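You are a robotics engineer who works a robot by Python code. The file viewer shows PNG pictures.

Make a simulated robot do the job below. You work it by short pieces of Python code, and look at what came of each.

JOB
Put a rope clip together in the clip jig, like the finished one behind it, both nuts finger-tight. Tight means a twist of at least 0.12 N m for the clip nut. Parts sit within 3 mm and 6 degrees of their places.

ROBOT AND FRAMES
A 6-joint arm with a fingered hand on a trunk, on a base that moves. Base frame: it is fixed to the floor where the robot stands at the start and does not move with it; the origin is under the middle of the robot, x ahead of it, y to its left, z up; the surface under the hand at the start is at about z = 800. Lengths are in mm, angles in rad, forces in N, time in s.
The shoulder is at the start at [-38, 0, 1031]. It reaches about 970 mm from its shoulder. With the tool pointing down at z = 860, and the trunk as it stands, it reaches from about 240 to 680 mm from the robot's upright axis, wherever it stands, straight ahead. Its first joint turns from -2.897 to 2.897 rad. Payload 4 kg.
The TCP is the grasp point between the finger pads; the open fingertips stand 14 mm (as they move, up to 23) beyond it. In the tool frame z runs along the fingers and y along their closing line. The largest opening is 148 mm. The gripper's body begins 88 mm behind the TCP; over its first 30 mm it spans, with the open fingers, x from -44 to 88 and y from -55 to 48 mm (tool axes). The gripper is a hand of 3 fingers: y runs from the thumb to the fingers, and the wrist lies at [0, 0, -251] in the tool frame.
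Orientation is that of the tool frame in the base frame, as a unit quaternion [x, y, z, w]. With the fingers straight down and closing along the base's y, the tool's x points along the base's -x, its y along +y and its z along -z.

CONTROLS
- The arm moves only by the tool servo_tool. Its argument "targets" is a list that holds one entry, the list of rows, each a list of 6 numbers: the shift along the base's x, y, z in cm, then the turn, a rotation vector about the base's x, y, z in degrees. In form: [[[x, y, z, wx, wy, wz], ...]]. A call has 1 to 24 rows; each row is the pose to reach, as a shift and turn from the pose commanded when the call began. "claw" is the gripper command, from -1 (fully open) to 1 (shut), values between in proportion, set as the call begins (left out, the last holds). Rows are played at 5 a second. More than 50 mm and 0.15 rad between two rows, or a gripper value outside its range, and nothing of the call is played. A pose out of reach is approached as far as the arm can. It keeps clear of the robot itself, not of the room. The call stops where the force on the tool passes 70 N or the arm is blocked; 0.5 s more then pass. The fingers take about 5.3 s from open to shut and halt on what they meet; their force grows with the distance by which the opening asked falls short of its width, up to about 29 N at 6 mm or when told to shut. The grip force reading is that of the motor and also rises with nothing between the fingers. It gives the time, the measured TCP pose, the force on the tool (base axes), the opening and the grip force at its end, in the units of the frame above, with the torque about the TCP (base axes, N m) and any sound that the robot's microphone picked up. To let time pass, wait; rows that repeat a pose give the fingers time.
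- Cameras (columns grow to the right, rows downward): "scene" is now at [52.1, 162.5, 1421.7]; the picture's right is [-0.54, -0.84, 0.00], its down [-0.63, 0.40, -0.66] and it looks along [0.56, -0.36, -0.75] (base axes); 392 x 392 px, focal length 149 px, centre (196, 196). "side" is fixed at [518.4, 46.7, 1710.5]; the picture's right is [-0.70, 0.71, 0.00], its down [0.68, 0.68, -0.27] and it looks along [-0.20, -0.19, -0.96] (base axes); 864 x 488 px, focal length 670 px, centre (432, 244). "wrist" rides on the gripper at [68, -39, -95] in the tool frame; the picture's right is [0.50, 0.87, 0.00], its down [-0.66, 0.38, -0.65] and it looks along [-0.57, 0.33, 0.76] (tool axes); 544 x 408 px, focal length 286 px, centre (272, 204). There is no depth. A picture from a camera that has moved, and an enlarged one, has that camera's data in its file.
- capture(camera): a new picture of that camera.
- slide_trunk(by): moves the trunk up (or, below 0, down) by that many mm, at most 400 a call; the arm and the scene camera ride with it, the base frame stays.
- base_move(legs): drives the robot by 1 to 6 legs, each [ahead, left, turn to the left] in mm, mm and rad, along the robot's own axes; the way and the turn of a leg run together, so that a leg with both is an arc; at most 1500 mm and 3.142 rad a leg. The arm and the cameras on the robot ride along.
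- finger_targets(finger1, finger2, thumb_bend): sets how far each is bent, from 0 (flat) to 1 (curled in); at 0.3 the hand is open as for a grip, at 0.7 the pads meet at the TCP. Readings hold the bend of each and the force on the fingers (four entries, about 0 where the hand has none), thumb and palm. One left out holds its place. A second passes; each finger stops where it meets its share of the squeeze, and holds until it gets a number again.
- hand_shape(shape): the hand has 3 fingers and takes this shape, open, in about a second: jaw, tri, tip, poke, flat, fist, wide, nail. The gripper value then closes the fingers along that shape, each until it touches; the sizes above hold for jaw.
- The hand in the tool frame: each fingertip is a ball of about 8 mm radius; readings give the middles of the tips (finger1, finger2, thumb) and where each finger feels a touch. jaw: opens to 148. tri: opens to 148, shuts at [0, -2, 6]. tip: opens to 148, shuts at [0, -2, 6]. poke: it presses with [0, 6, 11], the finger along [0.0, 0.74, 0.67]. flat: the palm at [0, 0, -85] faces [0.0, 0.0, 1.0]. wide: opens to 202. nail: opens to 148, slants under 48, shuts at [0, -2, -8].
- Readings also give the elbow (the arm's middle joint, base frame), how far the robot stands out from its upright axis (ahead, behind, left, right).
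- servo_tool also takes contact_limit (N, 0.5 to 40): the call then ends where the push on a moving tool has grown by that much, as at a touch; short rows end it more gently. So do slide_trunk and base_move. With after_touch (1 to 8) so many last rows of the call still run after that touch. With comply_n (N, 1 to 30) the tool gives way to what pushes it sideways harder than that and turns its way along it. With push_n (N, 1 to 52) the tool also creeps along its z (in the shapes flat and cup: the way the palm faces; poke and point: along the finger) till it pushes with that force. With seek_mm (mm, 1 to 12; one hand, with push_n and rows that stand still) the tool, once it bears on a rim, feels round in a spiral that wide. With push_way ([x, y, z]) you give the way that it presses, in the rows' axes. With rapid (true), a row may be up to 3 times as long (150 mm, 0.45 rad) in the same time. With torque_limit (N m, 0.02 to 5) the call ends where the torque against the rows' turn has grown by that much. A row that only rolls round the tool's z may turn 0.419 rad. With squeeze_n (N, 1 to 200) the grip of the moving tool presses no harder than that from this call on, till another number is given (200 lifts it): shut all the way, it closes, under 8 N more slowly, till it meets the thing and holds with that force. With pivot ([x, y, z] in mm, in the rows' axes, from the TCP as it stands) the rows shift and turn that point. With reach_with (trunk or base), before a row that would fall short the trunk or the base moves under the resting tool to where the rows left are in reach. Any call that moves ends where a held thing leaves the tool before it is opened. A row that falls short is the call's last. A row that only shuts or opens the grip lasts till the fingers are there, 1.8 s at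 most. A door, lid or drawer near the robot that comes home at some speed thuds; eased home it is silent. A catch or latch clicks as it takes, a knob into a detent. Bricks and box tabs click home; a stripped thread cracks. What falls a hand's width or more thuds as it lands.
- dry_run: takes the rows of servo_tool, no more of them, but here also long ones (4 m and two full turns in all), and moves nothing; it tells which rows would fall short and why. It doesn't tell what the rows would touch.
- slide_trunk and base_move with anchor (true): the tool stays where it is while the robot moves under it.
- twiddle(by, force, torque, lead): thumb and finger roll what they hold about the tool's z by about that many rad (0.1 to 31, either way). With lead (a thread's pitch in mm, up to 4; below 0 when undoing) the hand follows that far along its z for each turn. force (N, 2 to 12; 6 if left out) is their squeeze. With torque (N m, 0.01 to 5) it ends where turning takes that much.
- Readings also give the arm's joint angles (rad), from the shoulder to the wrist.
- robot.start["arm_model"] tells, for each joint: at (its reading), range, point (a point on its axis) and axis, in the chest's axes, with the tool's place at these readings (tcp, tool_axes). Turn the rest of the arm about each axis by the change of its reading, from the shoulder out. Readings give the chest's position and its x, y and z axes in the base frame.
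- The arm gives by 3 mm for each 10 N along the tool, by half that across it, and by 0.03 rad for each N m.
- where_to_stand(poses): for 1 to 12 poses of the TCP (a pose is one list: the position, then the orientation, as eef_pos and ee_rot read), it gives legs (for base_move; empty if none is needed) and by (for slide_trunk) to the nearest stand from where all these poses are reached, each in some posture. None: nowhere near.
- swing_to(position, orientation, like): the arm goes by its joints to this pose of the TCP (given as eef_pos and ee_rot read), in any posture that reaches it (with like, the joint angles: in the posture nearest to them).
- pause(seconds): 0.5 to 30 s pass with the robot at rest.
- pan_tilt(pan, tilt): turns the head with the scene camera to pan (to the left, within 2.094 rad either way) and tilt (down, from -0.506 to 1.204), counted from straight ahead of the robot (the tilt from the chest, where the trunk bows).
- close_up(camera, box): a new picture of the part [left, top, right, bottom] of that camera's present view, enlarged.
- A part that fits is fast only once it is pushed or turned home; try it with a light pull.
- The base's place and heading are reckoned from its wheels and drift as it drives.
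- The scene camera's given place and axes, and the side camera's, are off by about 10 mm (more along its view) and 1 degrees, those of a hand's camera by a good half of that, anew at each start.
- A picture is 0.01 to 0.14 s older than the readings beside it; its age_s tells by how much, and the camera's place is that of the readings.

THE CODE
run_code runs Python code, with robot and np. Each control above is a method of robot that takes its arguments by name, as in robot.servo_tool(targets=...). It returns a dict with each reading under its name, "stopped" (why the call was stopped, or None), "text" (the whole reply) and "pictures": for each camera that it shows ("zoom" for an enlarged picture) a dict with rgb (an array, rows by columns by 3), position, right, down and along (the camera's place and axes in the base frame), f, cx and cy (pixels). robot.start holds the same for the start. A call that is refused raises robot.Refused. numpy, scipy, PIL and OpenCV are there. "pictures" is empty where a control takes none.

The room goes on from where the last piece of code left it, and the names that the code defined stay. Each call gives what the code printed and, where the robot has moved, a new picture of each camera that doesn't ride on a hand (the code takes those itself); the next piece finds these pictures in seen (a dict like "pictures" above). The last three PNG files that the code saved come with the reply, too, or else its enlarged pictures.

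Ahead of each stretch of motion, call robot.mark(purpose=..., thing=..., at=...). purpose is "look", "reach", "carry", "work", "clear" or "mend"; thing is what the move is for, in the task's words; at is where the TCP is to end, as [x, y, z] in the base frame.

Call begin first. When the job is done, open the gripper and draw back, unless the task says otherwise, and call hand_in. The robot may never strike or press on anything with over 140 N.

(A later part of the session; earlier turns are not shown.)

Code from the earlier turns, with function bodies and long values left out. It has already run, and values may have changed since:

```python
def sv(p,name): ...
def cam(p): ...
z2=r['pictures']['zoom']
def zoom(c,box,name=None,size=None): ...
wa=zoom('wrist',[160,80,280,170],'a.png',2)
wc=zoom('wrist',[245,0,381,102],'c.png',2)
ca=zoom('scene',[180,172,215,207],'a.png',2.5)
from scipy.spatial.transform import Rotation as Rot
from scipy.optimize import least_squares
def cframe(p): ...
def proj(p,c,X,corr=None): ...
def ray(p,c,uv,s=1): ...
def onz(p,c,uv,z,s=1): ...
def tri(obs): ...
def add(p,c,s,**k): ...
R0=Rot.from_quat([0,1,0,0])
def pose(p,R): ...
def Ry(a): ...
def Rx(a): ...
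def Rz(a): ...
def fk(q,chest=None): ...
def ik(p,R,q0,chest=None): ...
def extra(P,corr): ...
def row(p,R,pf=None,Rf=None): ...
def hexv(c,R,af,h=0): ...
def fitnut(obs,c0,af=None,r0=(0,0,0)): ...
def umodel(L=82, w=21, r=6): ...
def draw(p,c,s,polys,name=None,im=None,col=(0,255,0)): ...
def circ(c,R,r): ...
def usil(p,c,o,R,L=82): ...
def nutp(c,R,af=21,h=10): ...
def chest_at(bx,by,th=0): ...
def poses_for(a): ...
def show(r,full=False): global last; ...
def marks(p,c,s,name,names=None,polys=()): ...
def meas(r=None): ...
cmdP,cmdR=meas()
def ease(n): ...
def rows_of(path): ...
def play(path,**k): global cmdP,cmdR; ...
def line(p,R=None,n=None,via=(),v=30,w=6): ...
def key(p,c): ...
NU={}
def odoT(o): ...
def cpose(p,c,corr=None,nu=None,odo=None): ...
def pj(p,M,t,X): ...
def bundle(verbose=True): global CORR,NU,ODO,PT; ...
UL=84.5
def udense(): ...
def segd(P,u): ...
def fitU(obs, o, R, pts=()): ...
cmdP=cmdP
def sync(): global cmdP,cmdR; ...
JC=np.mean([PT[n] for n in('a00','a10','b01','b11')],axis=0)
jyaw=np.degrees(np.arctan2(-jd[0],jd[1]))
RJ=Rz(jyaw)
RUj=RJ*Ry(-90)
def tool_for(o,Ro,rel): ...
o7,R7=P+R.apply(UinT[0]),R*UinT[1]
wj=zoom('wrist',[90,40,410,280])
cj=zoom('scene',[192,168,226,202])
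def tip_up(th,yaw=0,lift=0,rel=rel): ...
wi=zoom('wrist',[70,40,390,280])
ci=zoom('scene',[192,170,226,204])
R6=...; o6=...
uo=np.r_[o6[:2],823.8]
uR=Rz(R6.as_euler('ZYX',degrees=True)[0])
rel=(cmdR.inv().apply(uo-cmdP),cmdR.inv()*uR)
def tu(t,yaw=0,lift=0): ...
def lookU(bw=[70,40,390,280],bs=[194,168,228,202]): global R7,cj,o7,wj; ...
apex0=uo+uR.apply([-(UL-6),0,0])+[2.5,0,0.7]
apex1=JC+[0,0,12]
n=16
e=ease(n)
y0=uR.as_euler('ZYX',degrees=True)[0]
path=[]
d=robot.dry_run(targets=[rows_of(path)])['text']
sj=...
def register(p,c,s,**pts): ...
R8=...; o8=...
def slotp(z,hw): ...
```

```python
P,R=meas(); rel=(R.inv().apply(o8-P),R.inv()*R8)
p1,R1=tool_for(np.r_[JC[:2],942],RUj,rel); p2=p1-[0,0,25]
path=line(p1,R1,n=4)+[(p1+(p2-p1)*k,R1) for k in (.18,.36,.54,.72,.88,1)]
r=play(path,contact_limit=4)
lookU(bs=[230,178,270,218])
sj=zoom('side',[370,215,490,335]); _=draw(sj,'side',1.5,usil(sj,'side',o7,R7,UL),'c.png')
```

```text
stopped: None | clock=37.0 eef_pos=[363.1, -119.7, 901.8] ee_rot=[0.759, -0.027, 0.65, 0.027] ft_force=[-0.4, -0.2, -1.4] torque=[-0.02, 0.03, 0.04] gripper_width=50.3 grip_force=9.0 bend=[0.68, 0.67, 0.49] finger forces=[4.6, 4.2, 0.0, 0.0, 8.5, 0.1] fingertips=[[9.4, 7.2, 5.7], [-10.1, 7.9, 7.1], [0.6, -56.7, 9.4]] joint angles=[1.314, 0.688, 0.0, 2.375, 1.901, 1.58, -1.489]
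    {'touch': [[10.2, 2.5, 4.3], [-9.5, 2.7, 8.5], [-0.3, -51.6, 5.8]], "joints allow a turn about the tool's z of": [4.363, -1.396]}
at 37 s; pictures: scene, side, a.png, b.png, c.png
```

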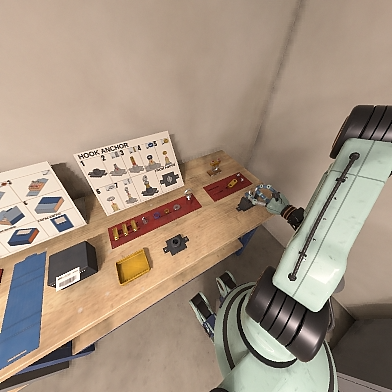

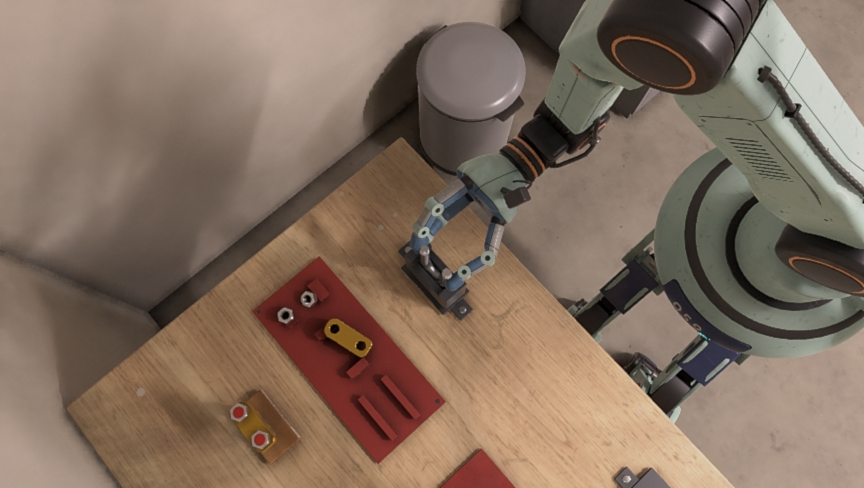

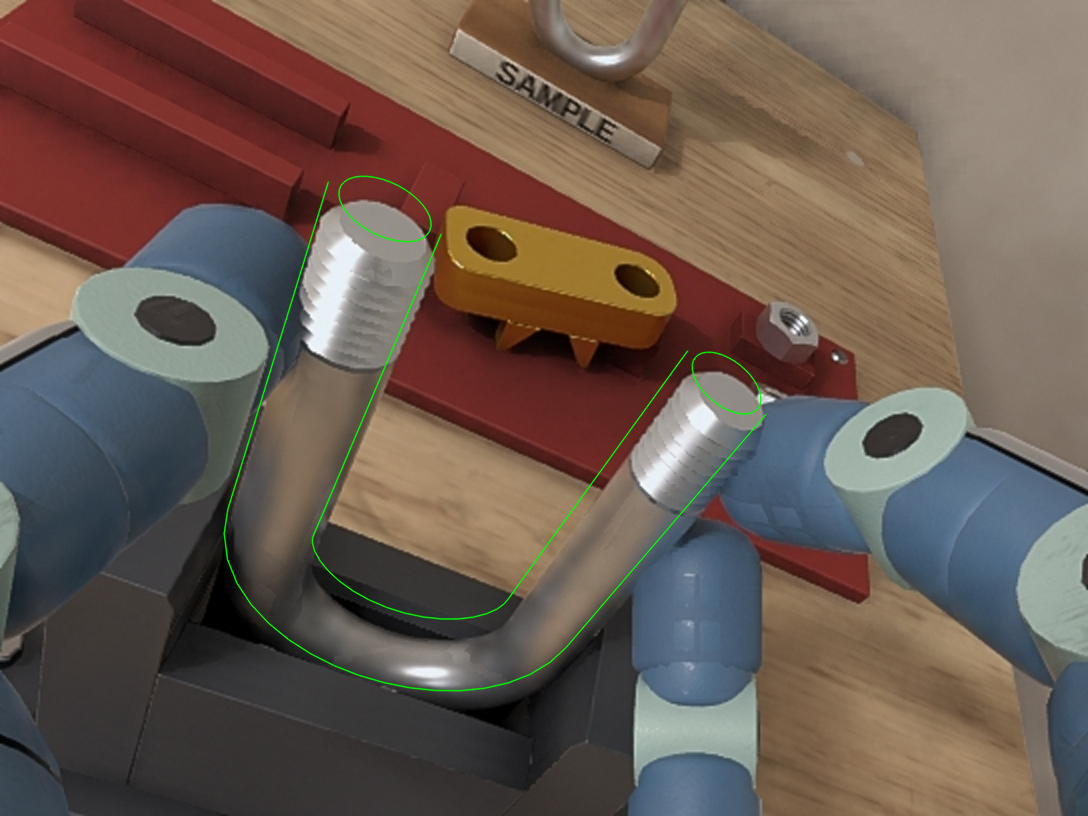

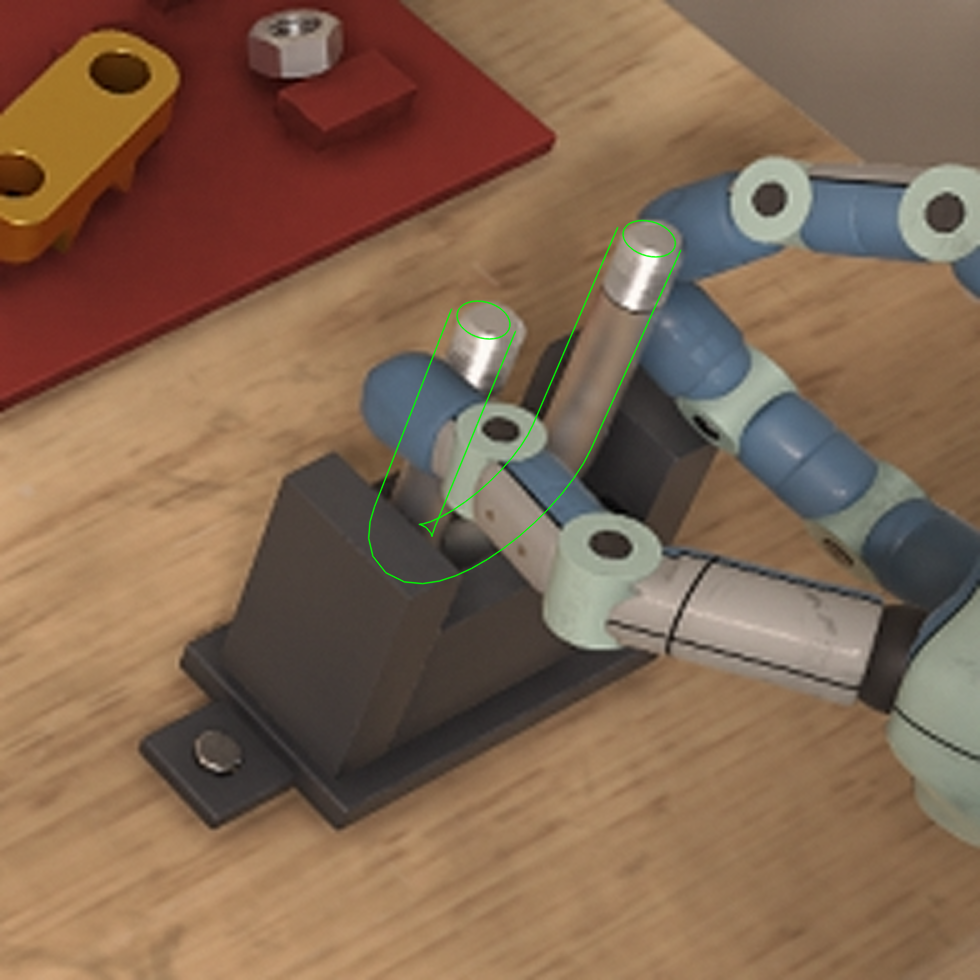

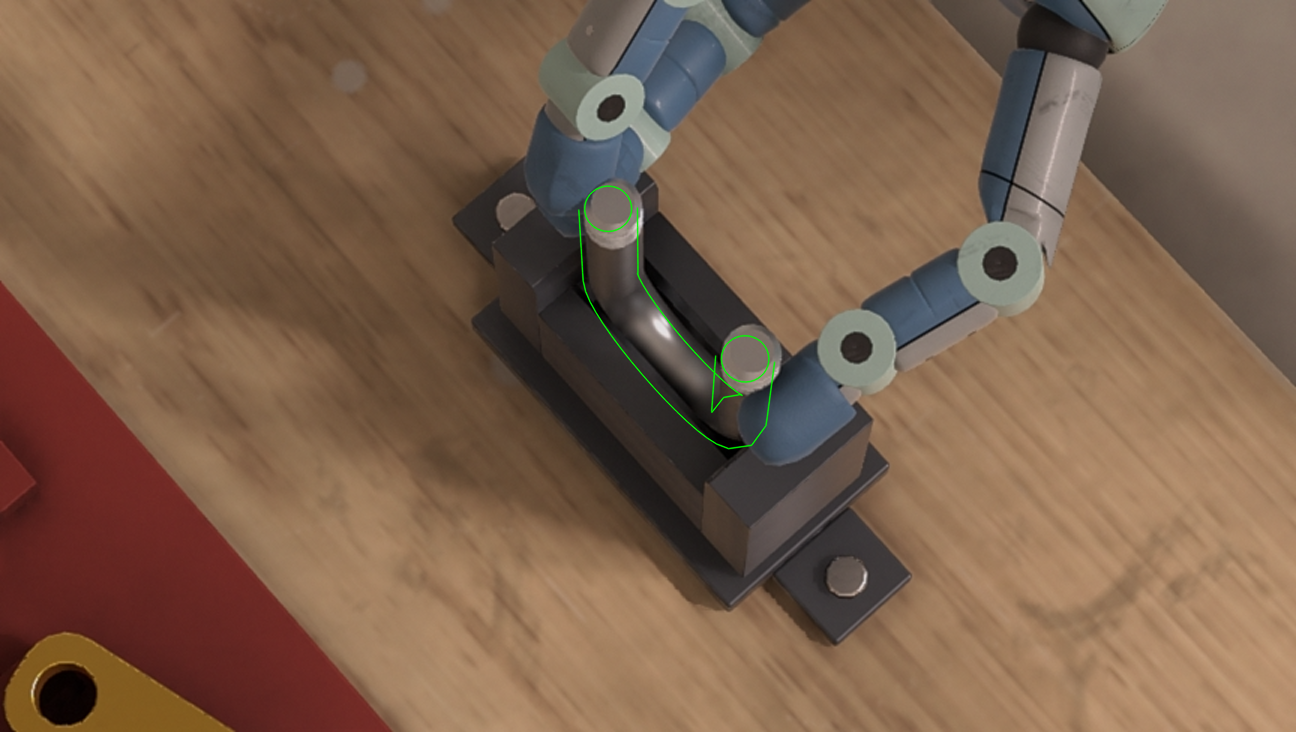

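```python
r=play([(cmdP-[0,0,2*k],cmdR) for k in range(1,8)],contact_limit=2)
robot.mark(purpose='clear',thing='U-bolt of the rope clip',at=(cmdP+[0,-3,40]).round(1).tolist())
r=robot.finger_targets(finger1=0.665,thumb_bend=0.39); show(r,True)
lookU(bs=[230,178,270,218])
sj=zoom('side',[370,215,490,335],'c.png',1.5)
```

```text
stopped: stopped in row 3: the force on the tool changed by as much as was asked; the commanded pose now lies on the row's line, as far along as the tool got | clock=38.1 eef_pos=[361.7, -120.4, 899.6] ee_rot=[0.759, -0.027, 0.65, 0.027] ft_force=[0.4, 0.0, -1.3] torque=[-0.05, 0.03, -0.02] gripper_width=50.3 grip_force=8.7 bend=[0.68, 0.68, 0.49] finger forces=[4.5, 4.4, 0.0, 0.0, 8.5, 0.1] fingertips=[[9.4, 7.2, 5.7], [-10.1, 7.4, 6.4], [0.3, -57.3, 7.9]] joint angles=[1.314, 0.695, 0.0, 2.372, 1.901, 1.58, -1.492]
    {'touch': [[10.1, 1.6, 5.8], [-9.2, 1.8, 8.6], [-0.1, -51.0, 4.6]], "joints allow a turn about the tool's z of": [4.363, -1.396], 'stopped in row 3': "the force on the tool changed by as much as was asked; the commanded pose now lies on the row's line, as far along as the tool got"}
clock: 39.3
eef_pos: [361.7, -120.4, 899.9]
ee_rot: [0.758, -0.027, 0.651, 0.025]
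ft_force: [0.5, -0.5, -0.7]
mean force: [0.04, -0.36, -0.13]
torque: [-0.01, 0.03, 0.02]
gripper_width: 71.0
grip_force: 0.2
shape: fingers
bend: [0.67, 0.67, 0.36]
finger forces: [0.0, 0.4, 0.0, 0.0, 0.1, 0.0]
fingertips: [[12.0, 7.9, 6.0], [-9.7, 7.7, 6.5], [0.4, -77.0, 6.0]]
touch: [-, [-9.9, 0.3, 7.0], -]
joint angles: [1.314, 0.695, 0.0, 2.372, 1.901, 1.58, -1.491]
elbow: [160.8, -42.1, 1279.4]
trunk travel left (down, up): [-181.0, 136.0]
robot x, y, heading: [84.5, 220.0, -0.005]
stands out: [299.0, 312.0, 359.0, 382.0]
chest position: [17.2, 220.9, 1036.5]
chest axes: [[0.9827, -0.0026, -0.1854], [0.0026, 1.0, 0.0], [0.1854, -0.0005, 0.9827]]
head pan, tilt: [-0.569, 0.846]
at 39 s; pictures: scene, side, a.png, b.png, c.png
```

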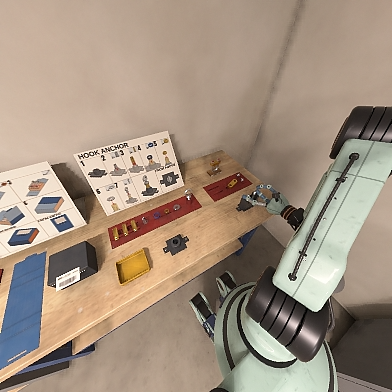

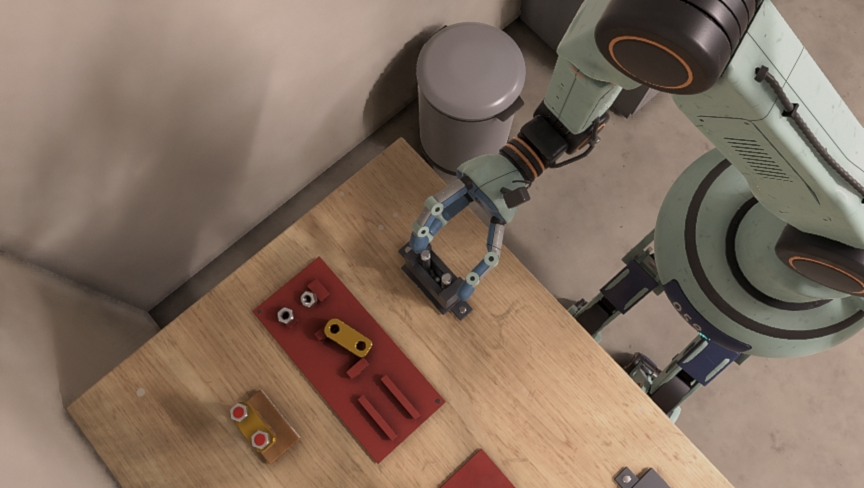

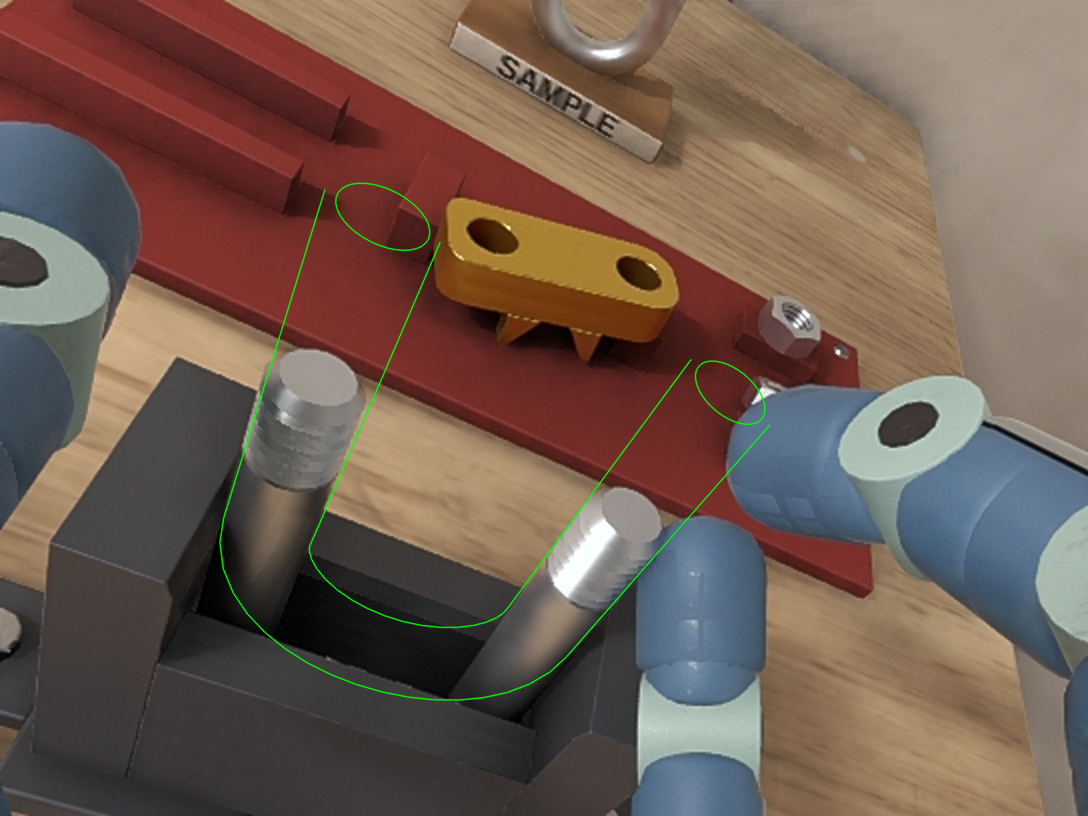

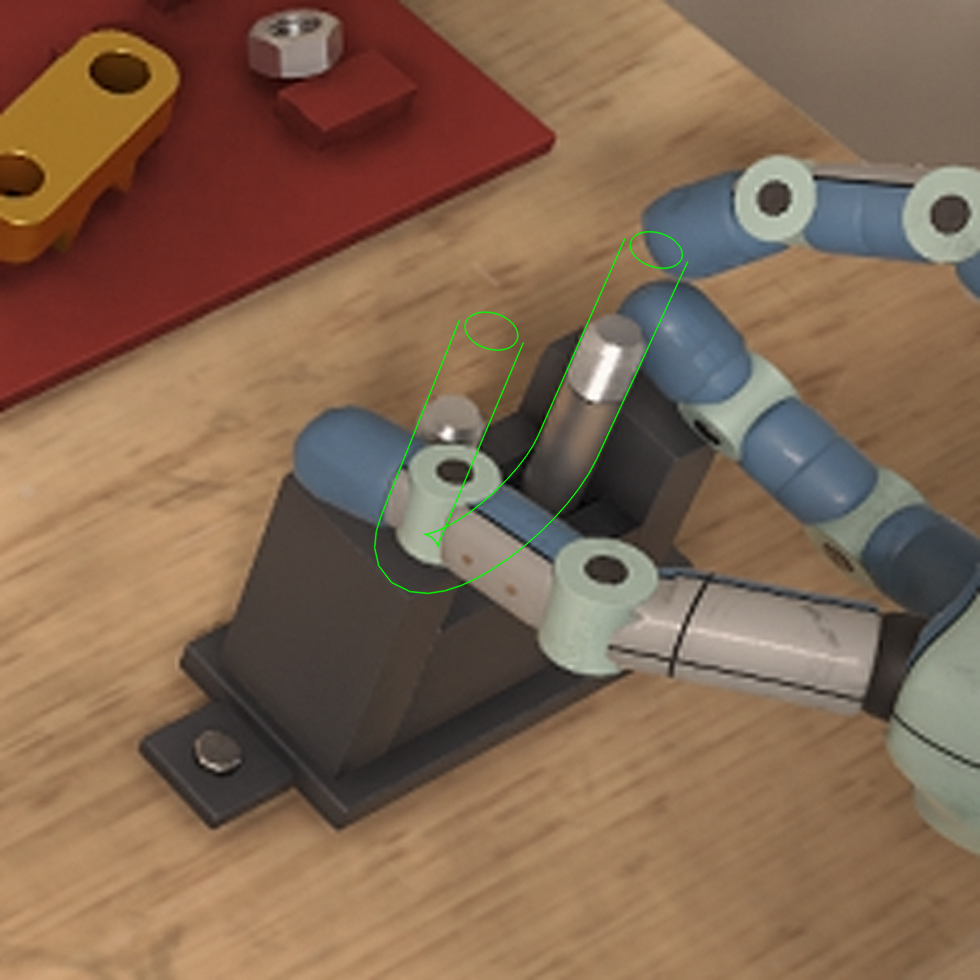

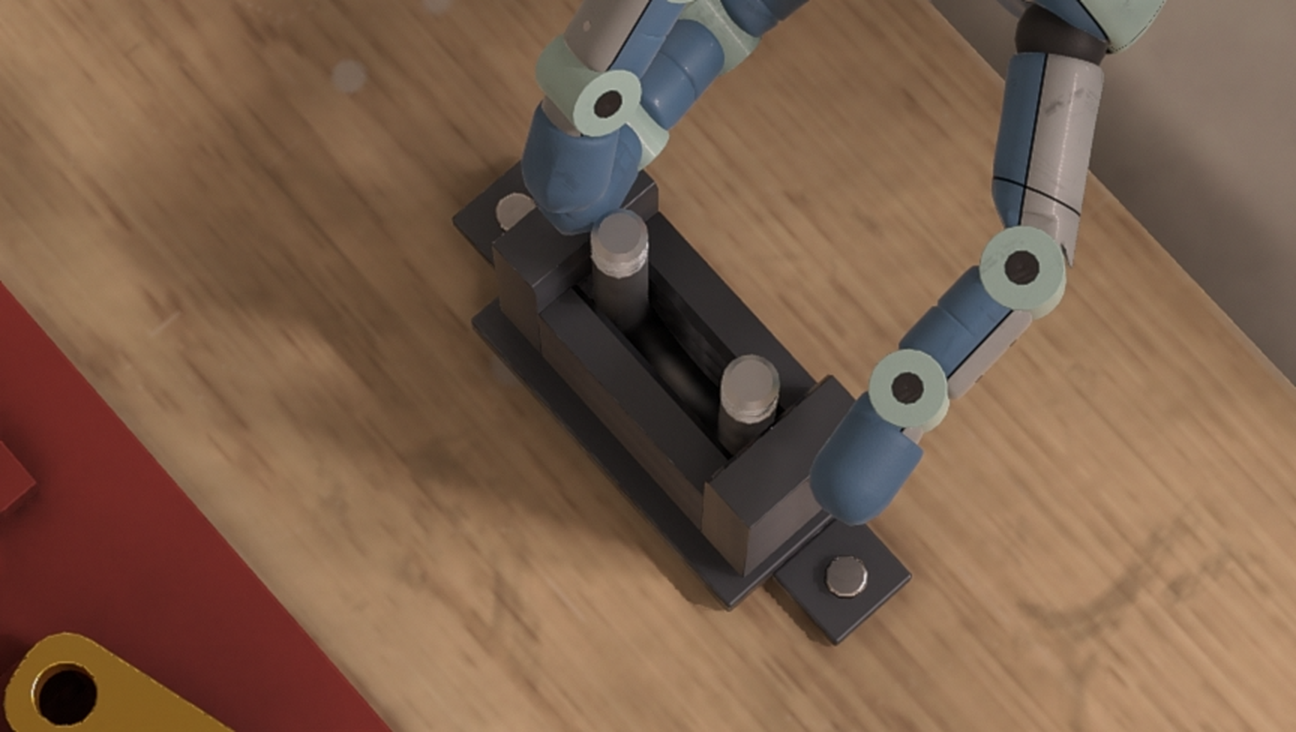

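```python
register(wj,'wrist',2,b11=(177,358),b01=(50,545),b00=(163,583),h1=(639,273),h2=(492,236),n1=(797,316),sB=(842,352),v00=(292,182),u00=(339,106),w01=(160,665),w00=(530,782))
register(cj,'scene',2.5,js2=(217,750),t11=(140,743),b11=(285,479),h1=(120,71),p01=(341,812),p11=(186,648))
tA,e1=tri([(wj,'wrist',2,(630,515)),(cj,'scene',2.5,(617,331)),(sj,'side',1.5,(620,238))]); tB,e2=tri([(wj,'wrist',2,(317,379)),(cj,'scene',2.5,(455,412)),(sj,'side',1.5,(750,383))])
print(tA,e1,tB,e2,RJ.inv().apply([tA-JC,tB-JC]))
def sadp(o,R,Ls=66,W=25,T=14,rc=8):
    P=[]
    for cx,cy,a0 in((1,1,0),(-1,1,90),(-1,-1,180),(1,-1,270)):
        a=np.radians(a0+np.linspace(0,90,7)); P+=list(np.c_[cx*(W/2-rc)+rc*np.cos(a),cy*(Ls/2-rc)+rc*np.sin(a),0*a])
    P=np.array(P+P[:1])
    return [o+R.apply(P),o+R.apply(P-[0,0,T]),circ(o+R.apply([0,21,0]),R,7),circ(o+R.apply([0,-21,0]),R,7)]
so=(PT['h1']+PT['h2'])/2; d=PT['h2']-PT['h1']; sR=Rz(np.degrees(np.arctan2(-d[0],d[1])))*Rx(np.degrees(np.arcsin(d[2]/np.linalg.norm(d)))); print(so,sR.as_euler('ZXY',degrees=True),np.linalg.norm(d))
wl=zoom('wrist',[185,80,285,155]); NU[key(wl,'wrist')]=NU[key(wj,'wrist')]
draw(wa,'wrist',2,sadp(so,sR),'a.png'); draw(wl,'wrist',2,sadp(so,sR),'b.png'); _=draw(ca,'scene',2.5,sadp(so,sR),'c.png')
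```

```text
wrist shift [ 0.03 -0.67  0.13] [ 0.33 -0.08  0.05] rms 0.4
scene shift [-0.07 -0.01 -0.06] [-0.05  0.03 -0.08] rms 0.25
[ 369.06 -115.23  893.1 ] [0.45, 0.61, 0.47] [372.05 -73.91 892.59] [0.44, 0.53, 0.34] [[  0.34 -19.66  25.18]
 [  0.62  21.76  24.66]]
[ 512.07 -119.25  832.04] [12.67 -4.69  0.  ] 41.984922213447945
at 39 s; pictures: a.png, b.png, c.png
```

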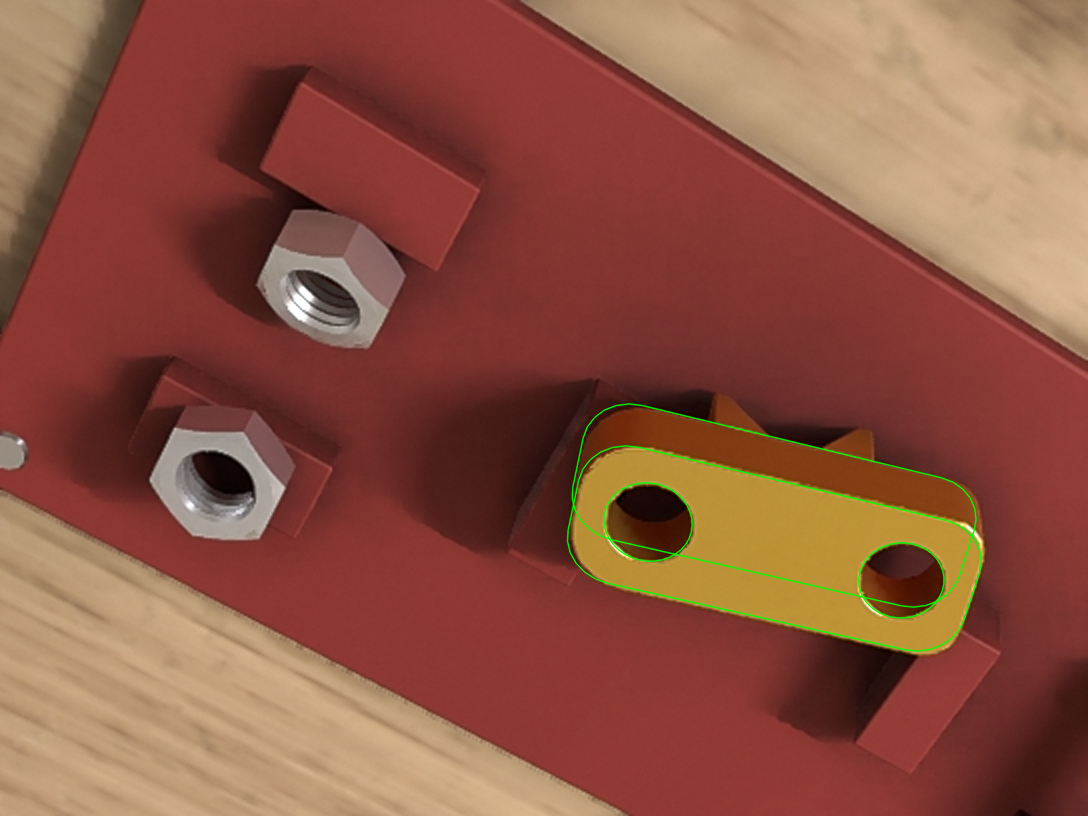

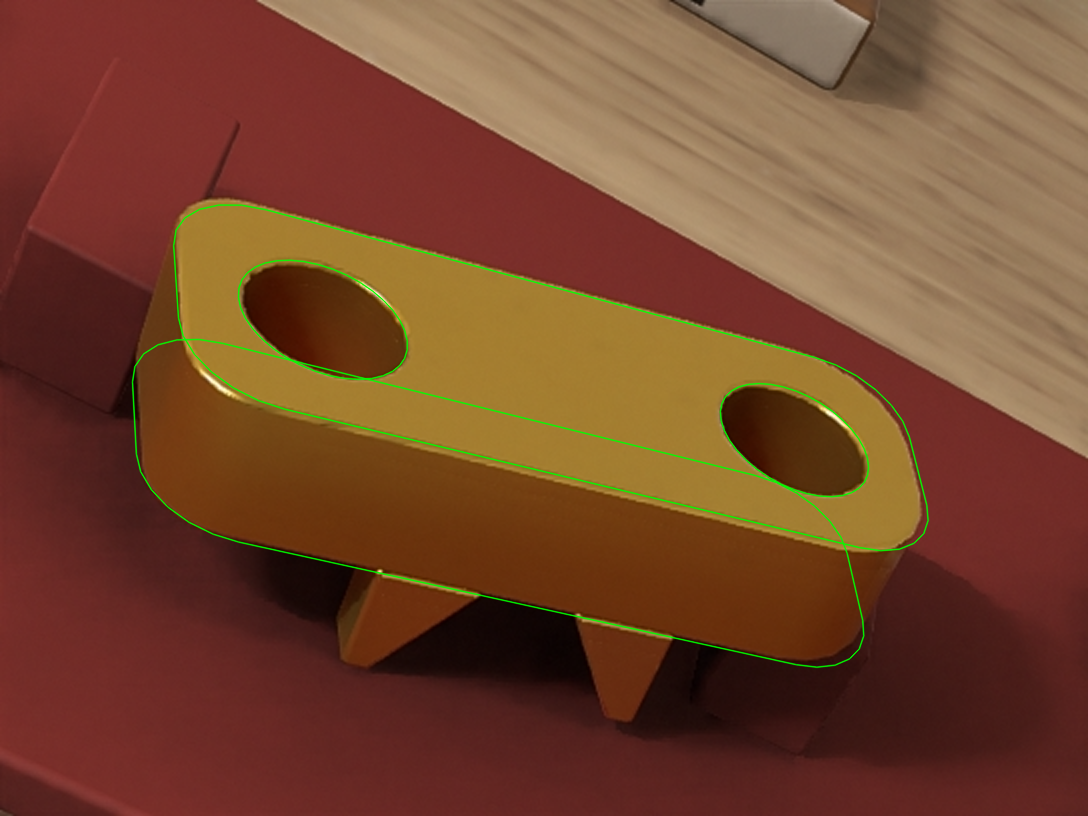

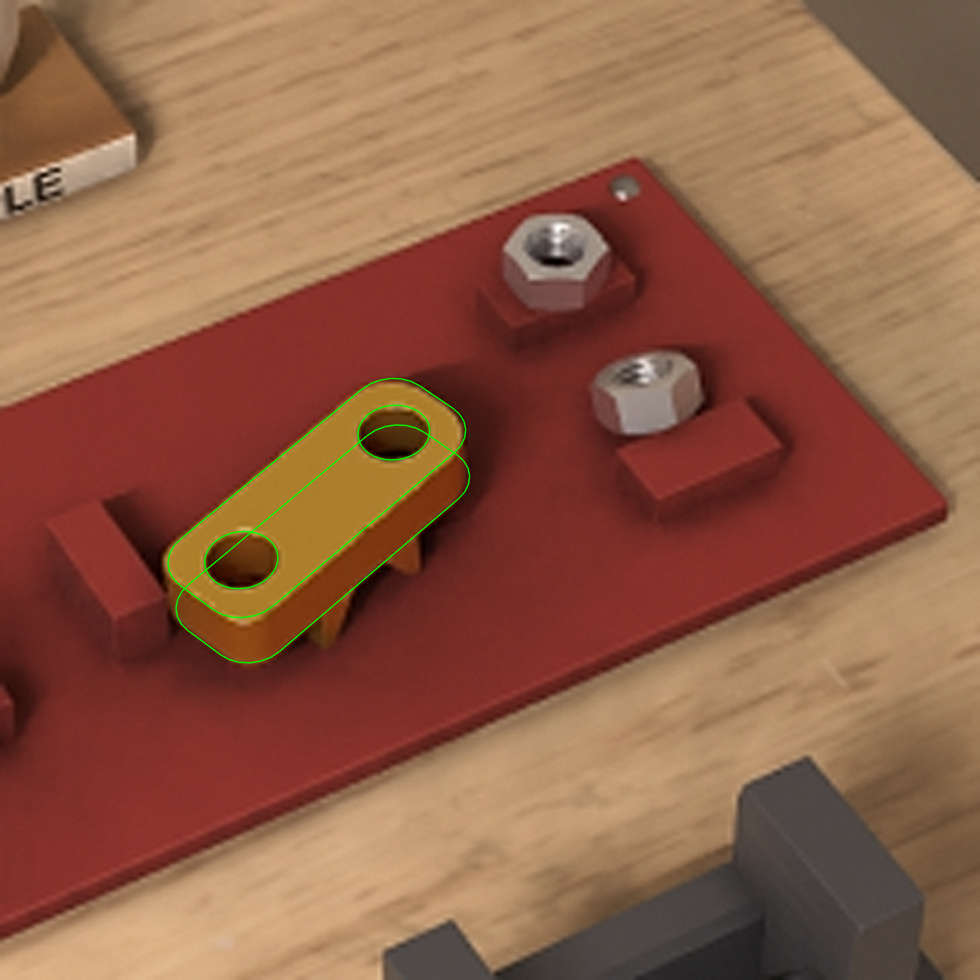

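```python
sync()
RpS=sR*Rz(90)*R0
ppS=so+sR.apply([0,0,-6.5])-RpS.apply([0,-11,6.]); hov=ppS+sR.apply([-1.5,0,32])
def delayed(path,R,d0=0.1,d1=1.0):
    rv=(R*cmdR.inv()).as_rotvec(); e=np.clip((ease(len(path))-d0)/(d1-d0),0,1)
    return [(p,Rot.from_rotvec(rv*k)*cmdR) for (p,_),k in zip(path,e)]
path=delayed(line(hov,RpS,n=22,via=[cmdP+[0,-8,75],hov+[0,0,95]]),RpS,0.07,0.97)
print(max((b[1]*a[1].inv()).magnitude() for a,b in zip(path,path[1:])))
for p,R in path[::2]: print(p,(p+R.apply(last['fingertips'])).round().tolist())
d=robot.dry_run(targets=[rows_of(path)])['text']; print(d)
if d.startswith('every'):
    robot.mark(purpose='reach',thing='saddle of the rope clip',at=ppS.round(1).tolist())
    r=play(path)
    r=robot.finger_targets(finger1=0.645,finger2=0.645,thumb_bend=0.54); show(r)
    wm=zoom('wrist',[130,40,450,280]); marks(wm,'wrist',2,'a.png',polys=sadp(so,sR))
    cm=zoom('scene',[210,162,250,202]); _=draw(cm,'scene',2.5,sadp(so,sR),'b.png')
```

```text
0.11882436745640237
[ 361.85 -120.84  904.08] [[369.0, -129.0, 915.0], [366.0, -129.0, 894.0], [373.0, -44.0, 903.0]]
[ 364.38 -122.06  916.67] [[372.0, -131.0, 927.0], [369.0, -130.0, 906.0], [377.0, -46.0, 917.0]]
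[ 373.66 -123.24  931.78] [[381.0, -133.0, 941.0], [376.0, -131.0, 920.0], [394.0, -49.0, 937.0]]
[ 391.82 -123.73  943.2 ] [[399.0, -136.0, 950.0], [392.0, -130.0, 931.0], [422.0, -53.0, 953.0]]
[ 415.54 -123.41  946.95] [[422.0, -137.0, 952.0], [413.0, -128.0, 934.0], [456.0, -59.0, 960.0]]
[ 440.49 -122.56  942.89] [[445.0, -137.0, 945.0], [436.0, -125.0, 930.0], [492.0, -66.0, 956.0]]
[ 463.3  -121.52  932.  ] [[466.0, -137.0, 932.0], [456.0, -122.0, 920.0], [524.0, -75.0, 944.0]]
[ 481.17 -120.57  915.93] [[481.0, -136.0, 914.0], [473.0, -118.0, 905.0], [549.0, -84.0, 924.0]]
[ 492.47 -119.91  897.56] [[491.0, -135.0, 894.0], [483.0, -115.0, 888.0], [564.0, -92.0, 900.0]]
[ 497.73 -119.59  880.48] [[494.0, -134.0, 876.0], [488.0, -113.0, 872.0], [572.0, -99.0, 878.0]]
[ 499.22 -119.49  867.64] [[494.0, -133.0, 863.0], [490.0, -112.0, 860.0], [575.0, -103.0, 862.0]]
every row is in reach
fingertips at the last pose, as now bent (base frame): [[494.0, -133.0, 858.0], [489.0, -112.0, 855.0], [574.0, -102.0, 857.0]]
stopped: None | clock=44.1 eef_pos=[498.9, -119.6, 863.9] ee_rot=[0.782, -0.622, 0.031, 0.024] ft_force=[0.2, -0.2, 0.2] torque=[0.0, -0.02, 0.01] gripper_width=62.4 grip_force=0.1 bend=[0.66, 0.67, 0.4] finger forces=[0.0, 0.0, 0.0, 0.0, 0.0, 0.0] fingertips=[[13.7, 7.3, 5.3], [-9.7, 7.7, 6.5], [-0.2, -68.1, 6.3]] joint angles=[0.644, 0.51, 0.0, 1.6, 0.084, 0.824, 2.224]
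    {"joints allow a turn about the tool's z of": [0.698, -5.236]}
stopped: None | clock=45.4 eef_pos=[499.0, -119.5, 864.1] ee_rot=[0.782, -0.622, 0.031, 0.024] ft_force=[0.5, 0.2, -0.4] torque=[0.0, -0.02, -0.02] gripper_width=35.1 grip_force=0.0 bend=[0.64, 0.64, 0.54] finger forces=[0.0, 0.0, 0.0, 0.1, 0.0, 0.0] fingertips=[[15.8, 8.5, 5.7], [-17.0, 9.2, 5.4], [-0.1, -37.3, 6.2]] joint angles=[0.644, 0.508, 0.0, 1.6, 0.084, 0.822, 2.224]
    {'mean force': [0.16, -0.04, -0.08]}
r01 (837, 105); r11 (779, 19); h1 (490, 248); h2 (354, 469); js1 (1038, 627); p11 (599, 796); p10 (926, 597); t10 (1046, 563); p00 (1028, 713); sD (113, 794); q01 (231, 495); q11 (84, 387); q10 (124, 340); q00 (272, 455); v00 (181, 594); v10 (143, 568); w10 (951, 806);
at 45 s; pictures: scene, side, a.png, b.png
```

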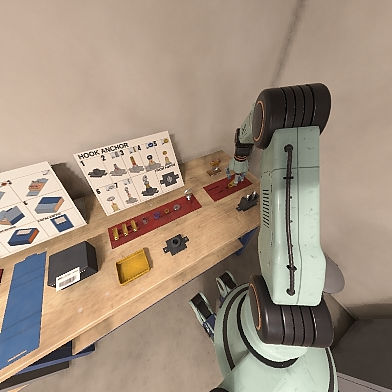

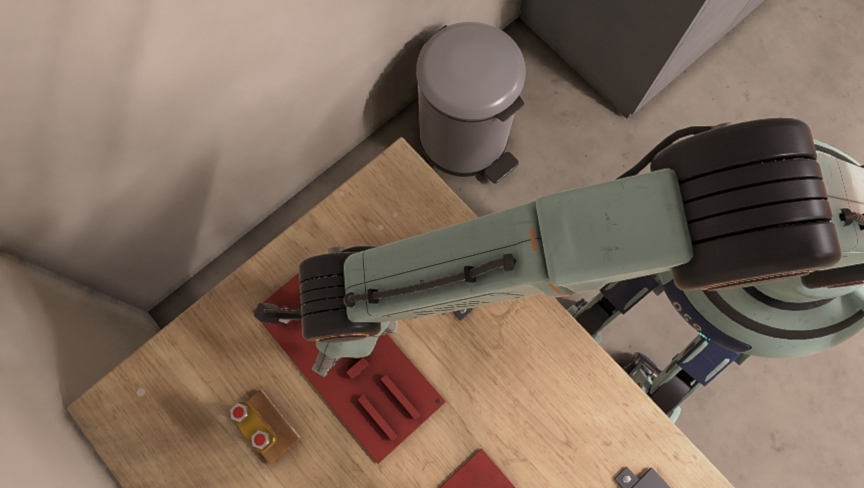

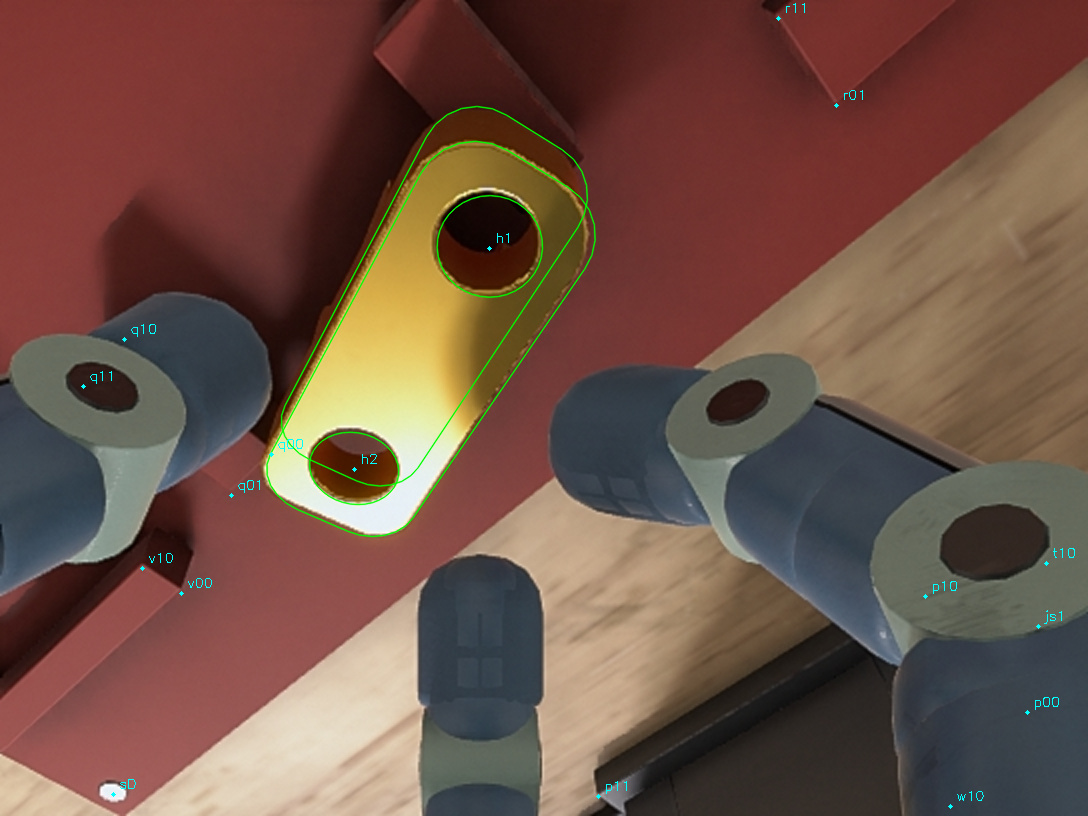

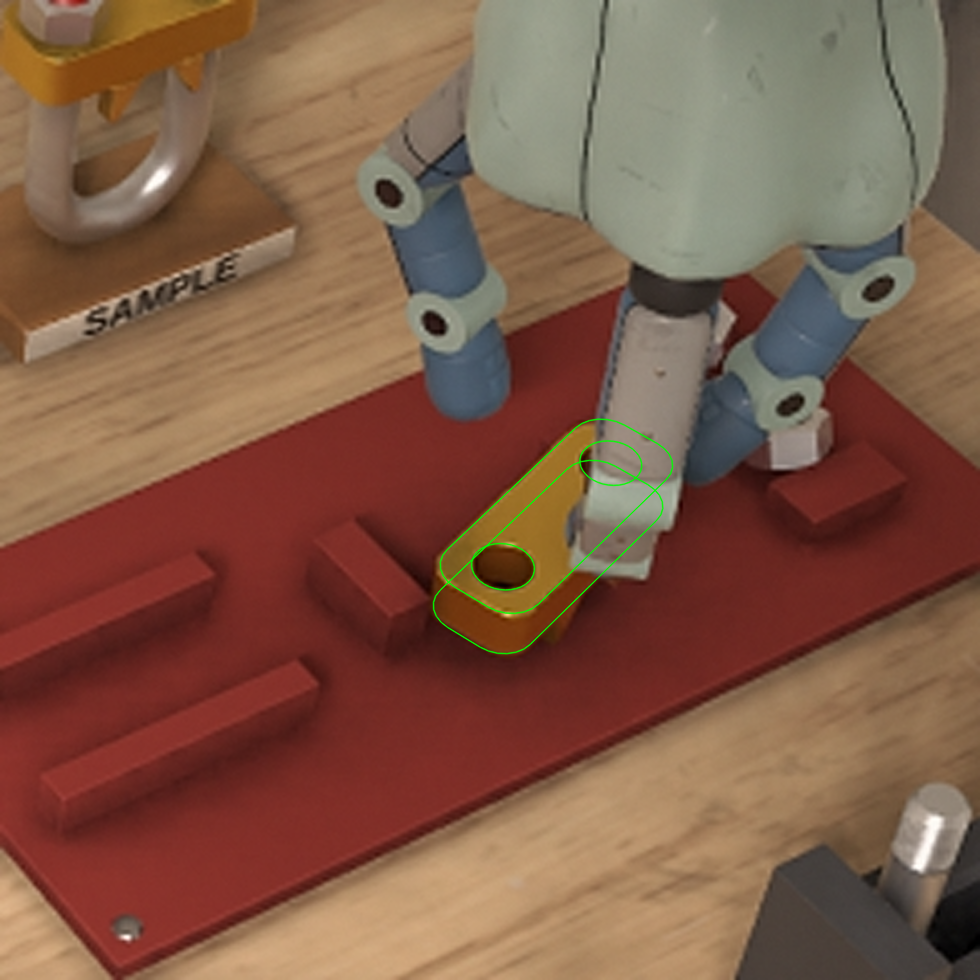

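```python
r=play(line(ppS,RpS,n=6,via=[ppS+sR.apply([-1.5,0,8])]),contact_limit=4,squeeze_n=9)
r=robot.finger_targets(thumb_bend=0.68); show(r)
wm=zoom('wrist',[130,40,450,280]); draw(wm,'wrist',2,[],'a.png')
cm=zoom('scene',[214,166,250,202]); _=draw(cm,'scene',2.5,sadp(so,sR),'b.png')
```

```text
stopped: None | clock=47.3 eef_pos=[500.7, -120.6, 831.0] ee_rot=[0.782, -0.622, 0.031, 0.024] ft_force=[0.5, -0.8, 0.2] torque=[0.02, 0.02, 0.0] gripper_width=35.1 grip_force=0.1 bend=[0.64, 0.64, 0.54] finger forces=[0.3, 0.0, 0.0, 0.0, 0.1, 0.0] fingertips=[[15.4, 9.8, 5.9], [-17.0, 9.2, 5.4], [-0.1, -37.3, 6.2]] joint angles=[0.639, 0.562, 0.0, 1.607, 0.087, 0.761, 2.224]
    {'touch': [[15.6, 2.3, 5.9], None, None], "joints allow a turn about the tool's z of": [0.698, -5.236]}
stopped: None | clock=48.6 eef_pos=[501.3, -121.1, 832.6] ee_rot=[0.783, -0.621, 0.032, 0.023] ft_force=[0.4, 1.1, 1.0] torque=[0.01, -0.02, -0.01] gripper_width=27.1 grip_force=2.8 bend=[0.63, 0.64, 0.64] finger forces=[1.4, 1.0, 0.0, 0.0, 3.4, 0.0] fingertips=[[17.0, 11.8, 7.0], [-17.2, 10.1, 6.4], [-0.1, -28.4, 10.1]] joint angles=[0.639, 0.562, 0.0, 1.609, 0.089, 0.761, 2.222]
    {'mean force': [0.33, 0.09, 0.43], 'touch': [[16.0, 4.3, 5.7], [-17.4, 3.9, 5.7], [0.0, -21.6, 10.0]]}
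at 49 s; pictures: scene, side, a.png, b.png
```

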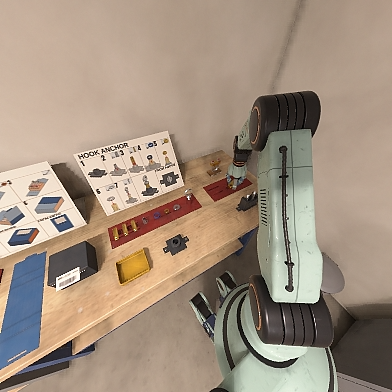

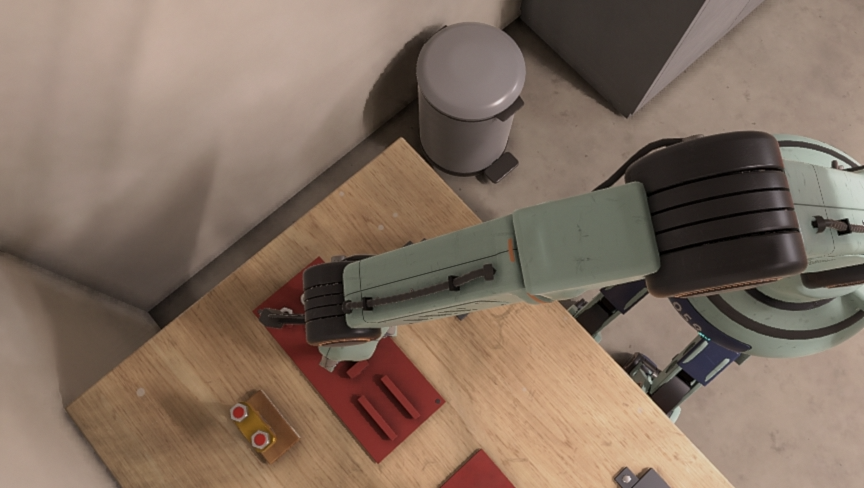

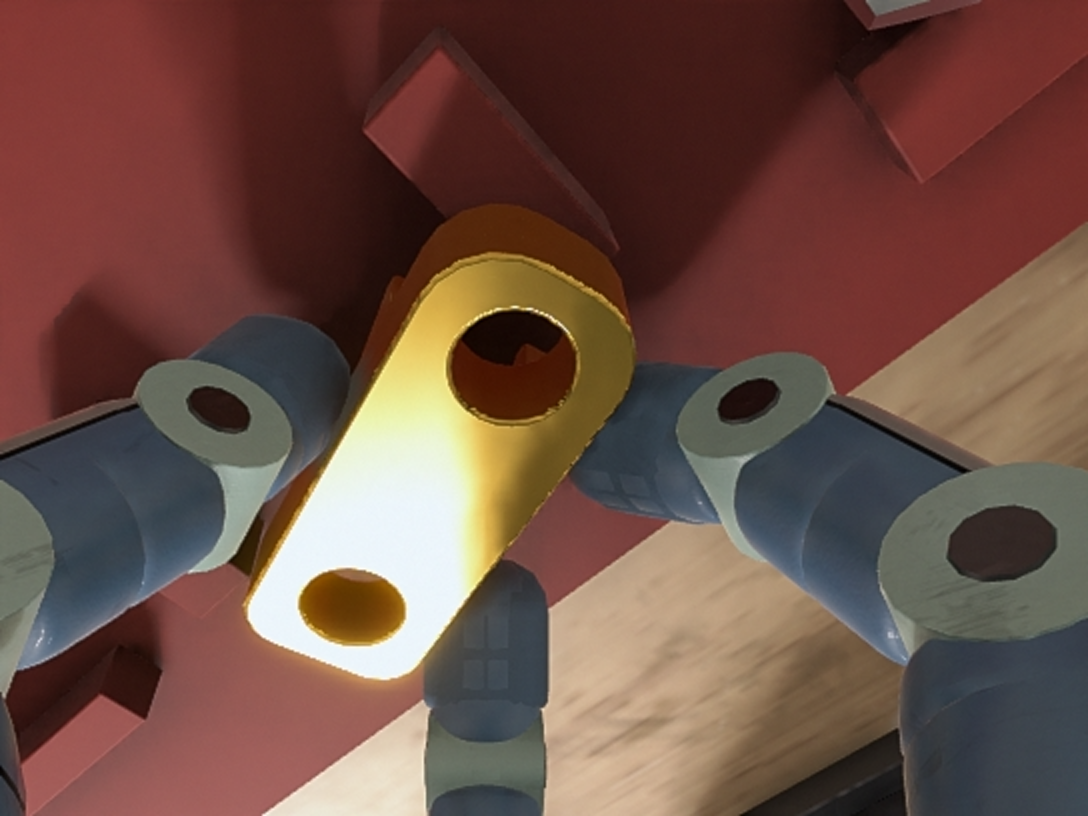

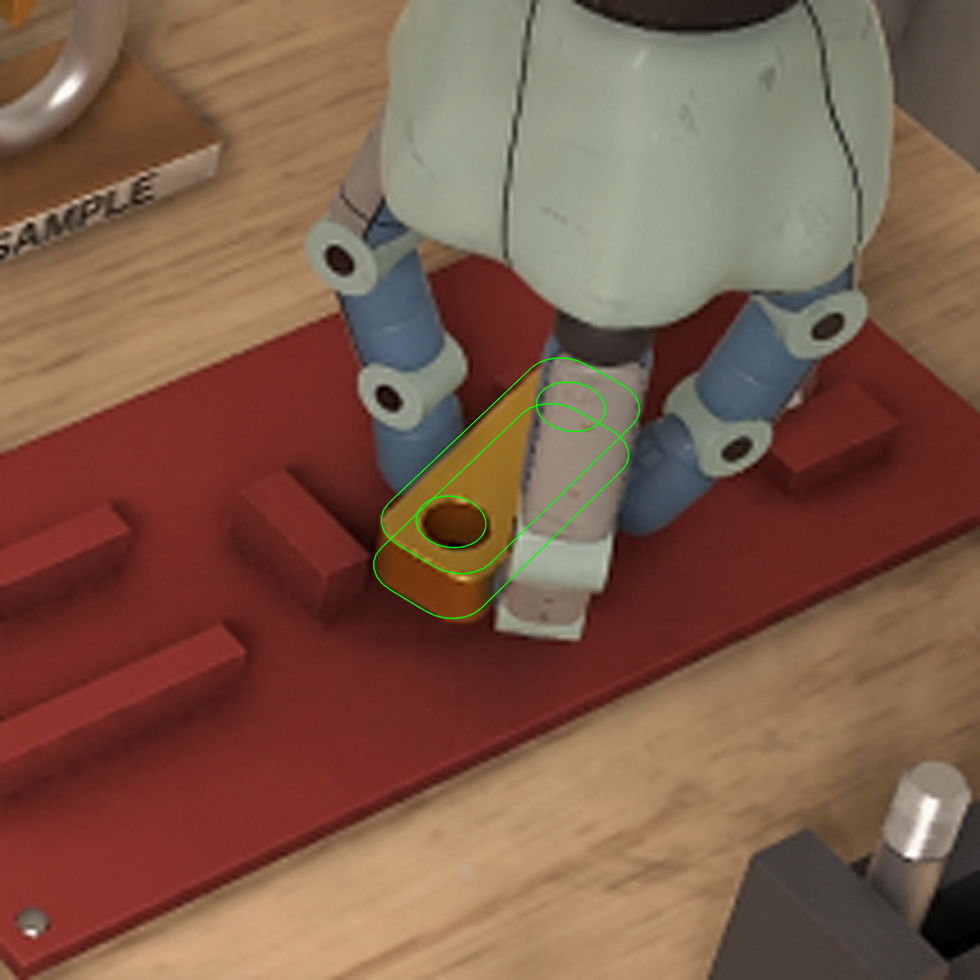

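```python
robot.mark(purpose='carry',thing='saddle of the rope clip',at=[361,-94,882])
sync()
r=play([(cmdP+[0,0,z],cmdR) for z in (1.5,4.5,9,14,18)])
wm=zoom('wrist',[130,40,450,280]); draw(wm,'wrist',2,[],'a.png')
cm=zoom('scene',[214,166,250,202]); _=draw(cm,'scene',2.5,[],'b.png')
```

```text
stopped: None | clock=50.0 eef_pos=[501.4, -120.8, 849.0] ee_rot=[0.782, -0.622, 0.031, 0.024] ft_force=[-0.3, 0.2, -0.9] torque=[0.03, 0.01, -0.04] gripper_width=26.3 grip_force=4.0 bend=[0.64, 0.63, 0.64] finger forces=[3.0, 1.1, 0.1, 0.1, 4.0, 0.0] fingertips=[[16.2, 10.1, 6.2], [-17.2, 10.1, 6.4], [-0.1, -28.4, 10.1]] joint angles=[0.641, 0.532, 0.0, 1.6, 0.086, 0.799, 2.224]
    {'touch': [[13.8, 4.0, 6.3], [-16.6, 3.6, 7.7], [0.2, -22.2, 10.2]], "joints allow a turn about the tool's z of": [0.698, -5.236]}
at 50 s; pictures: scene, side, a.png, b.png
```

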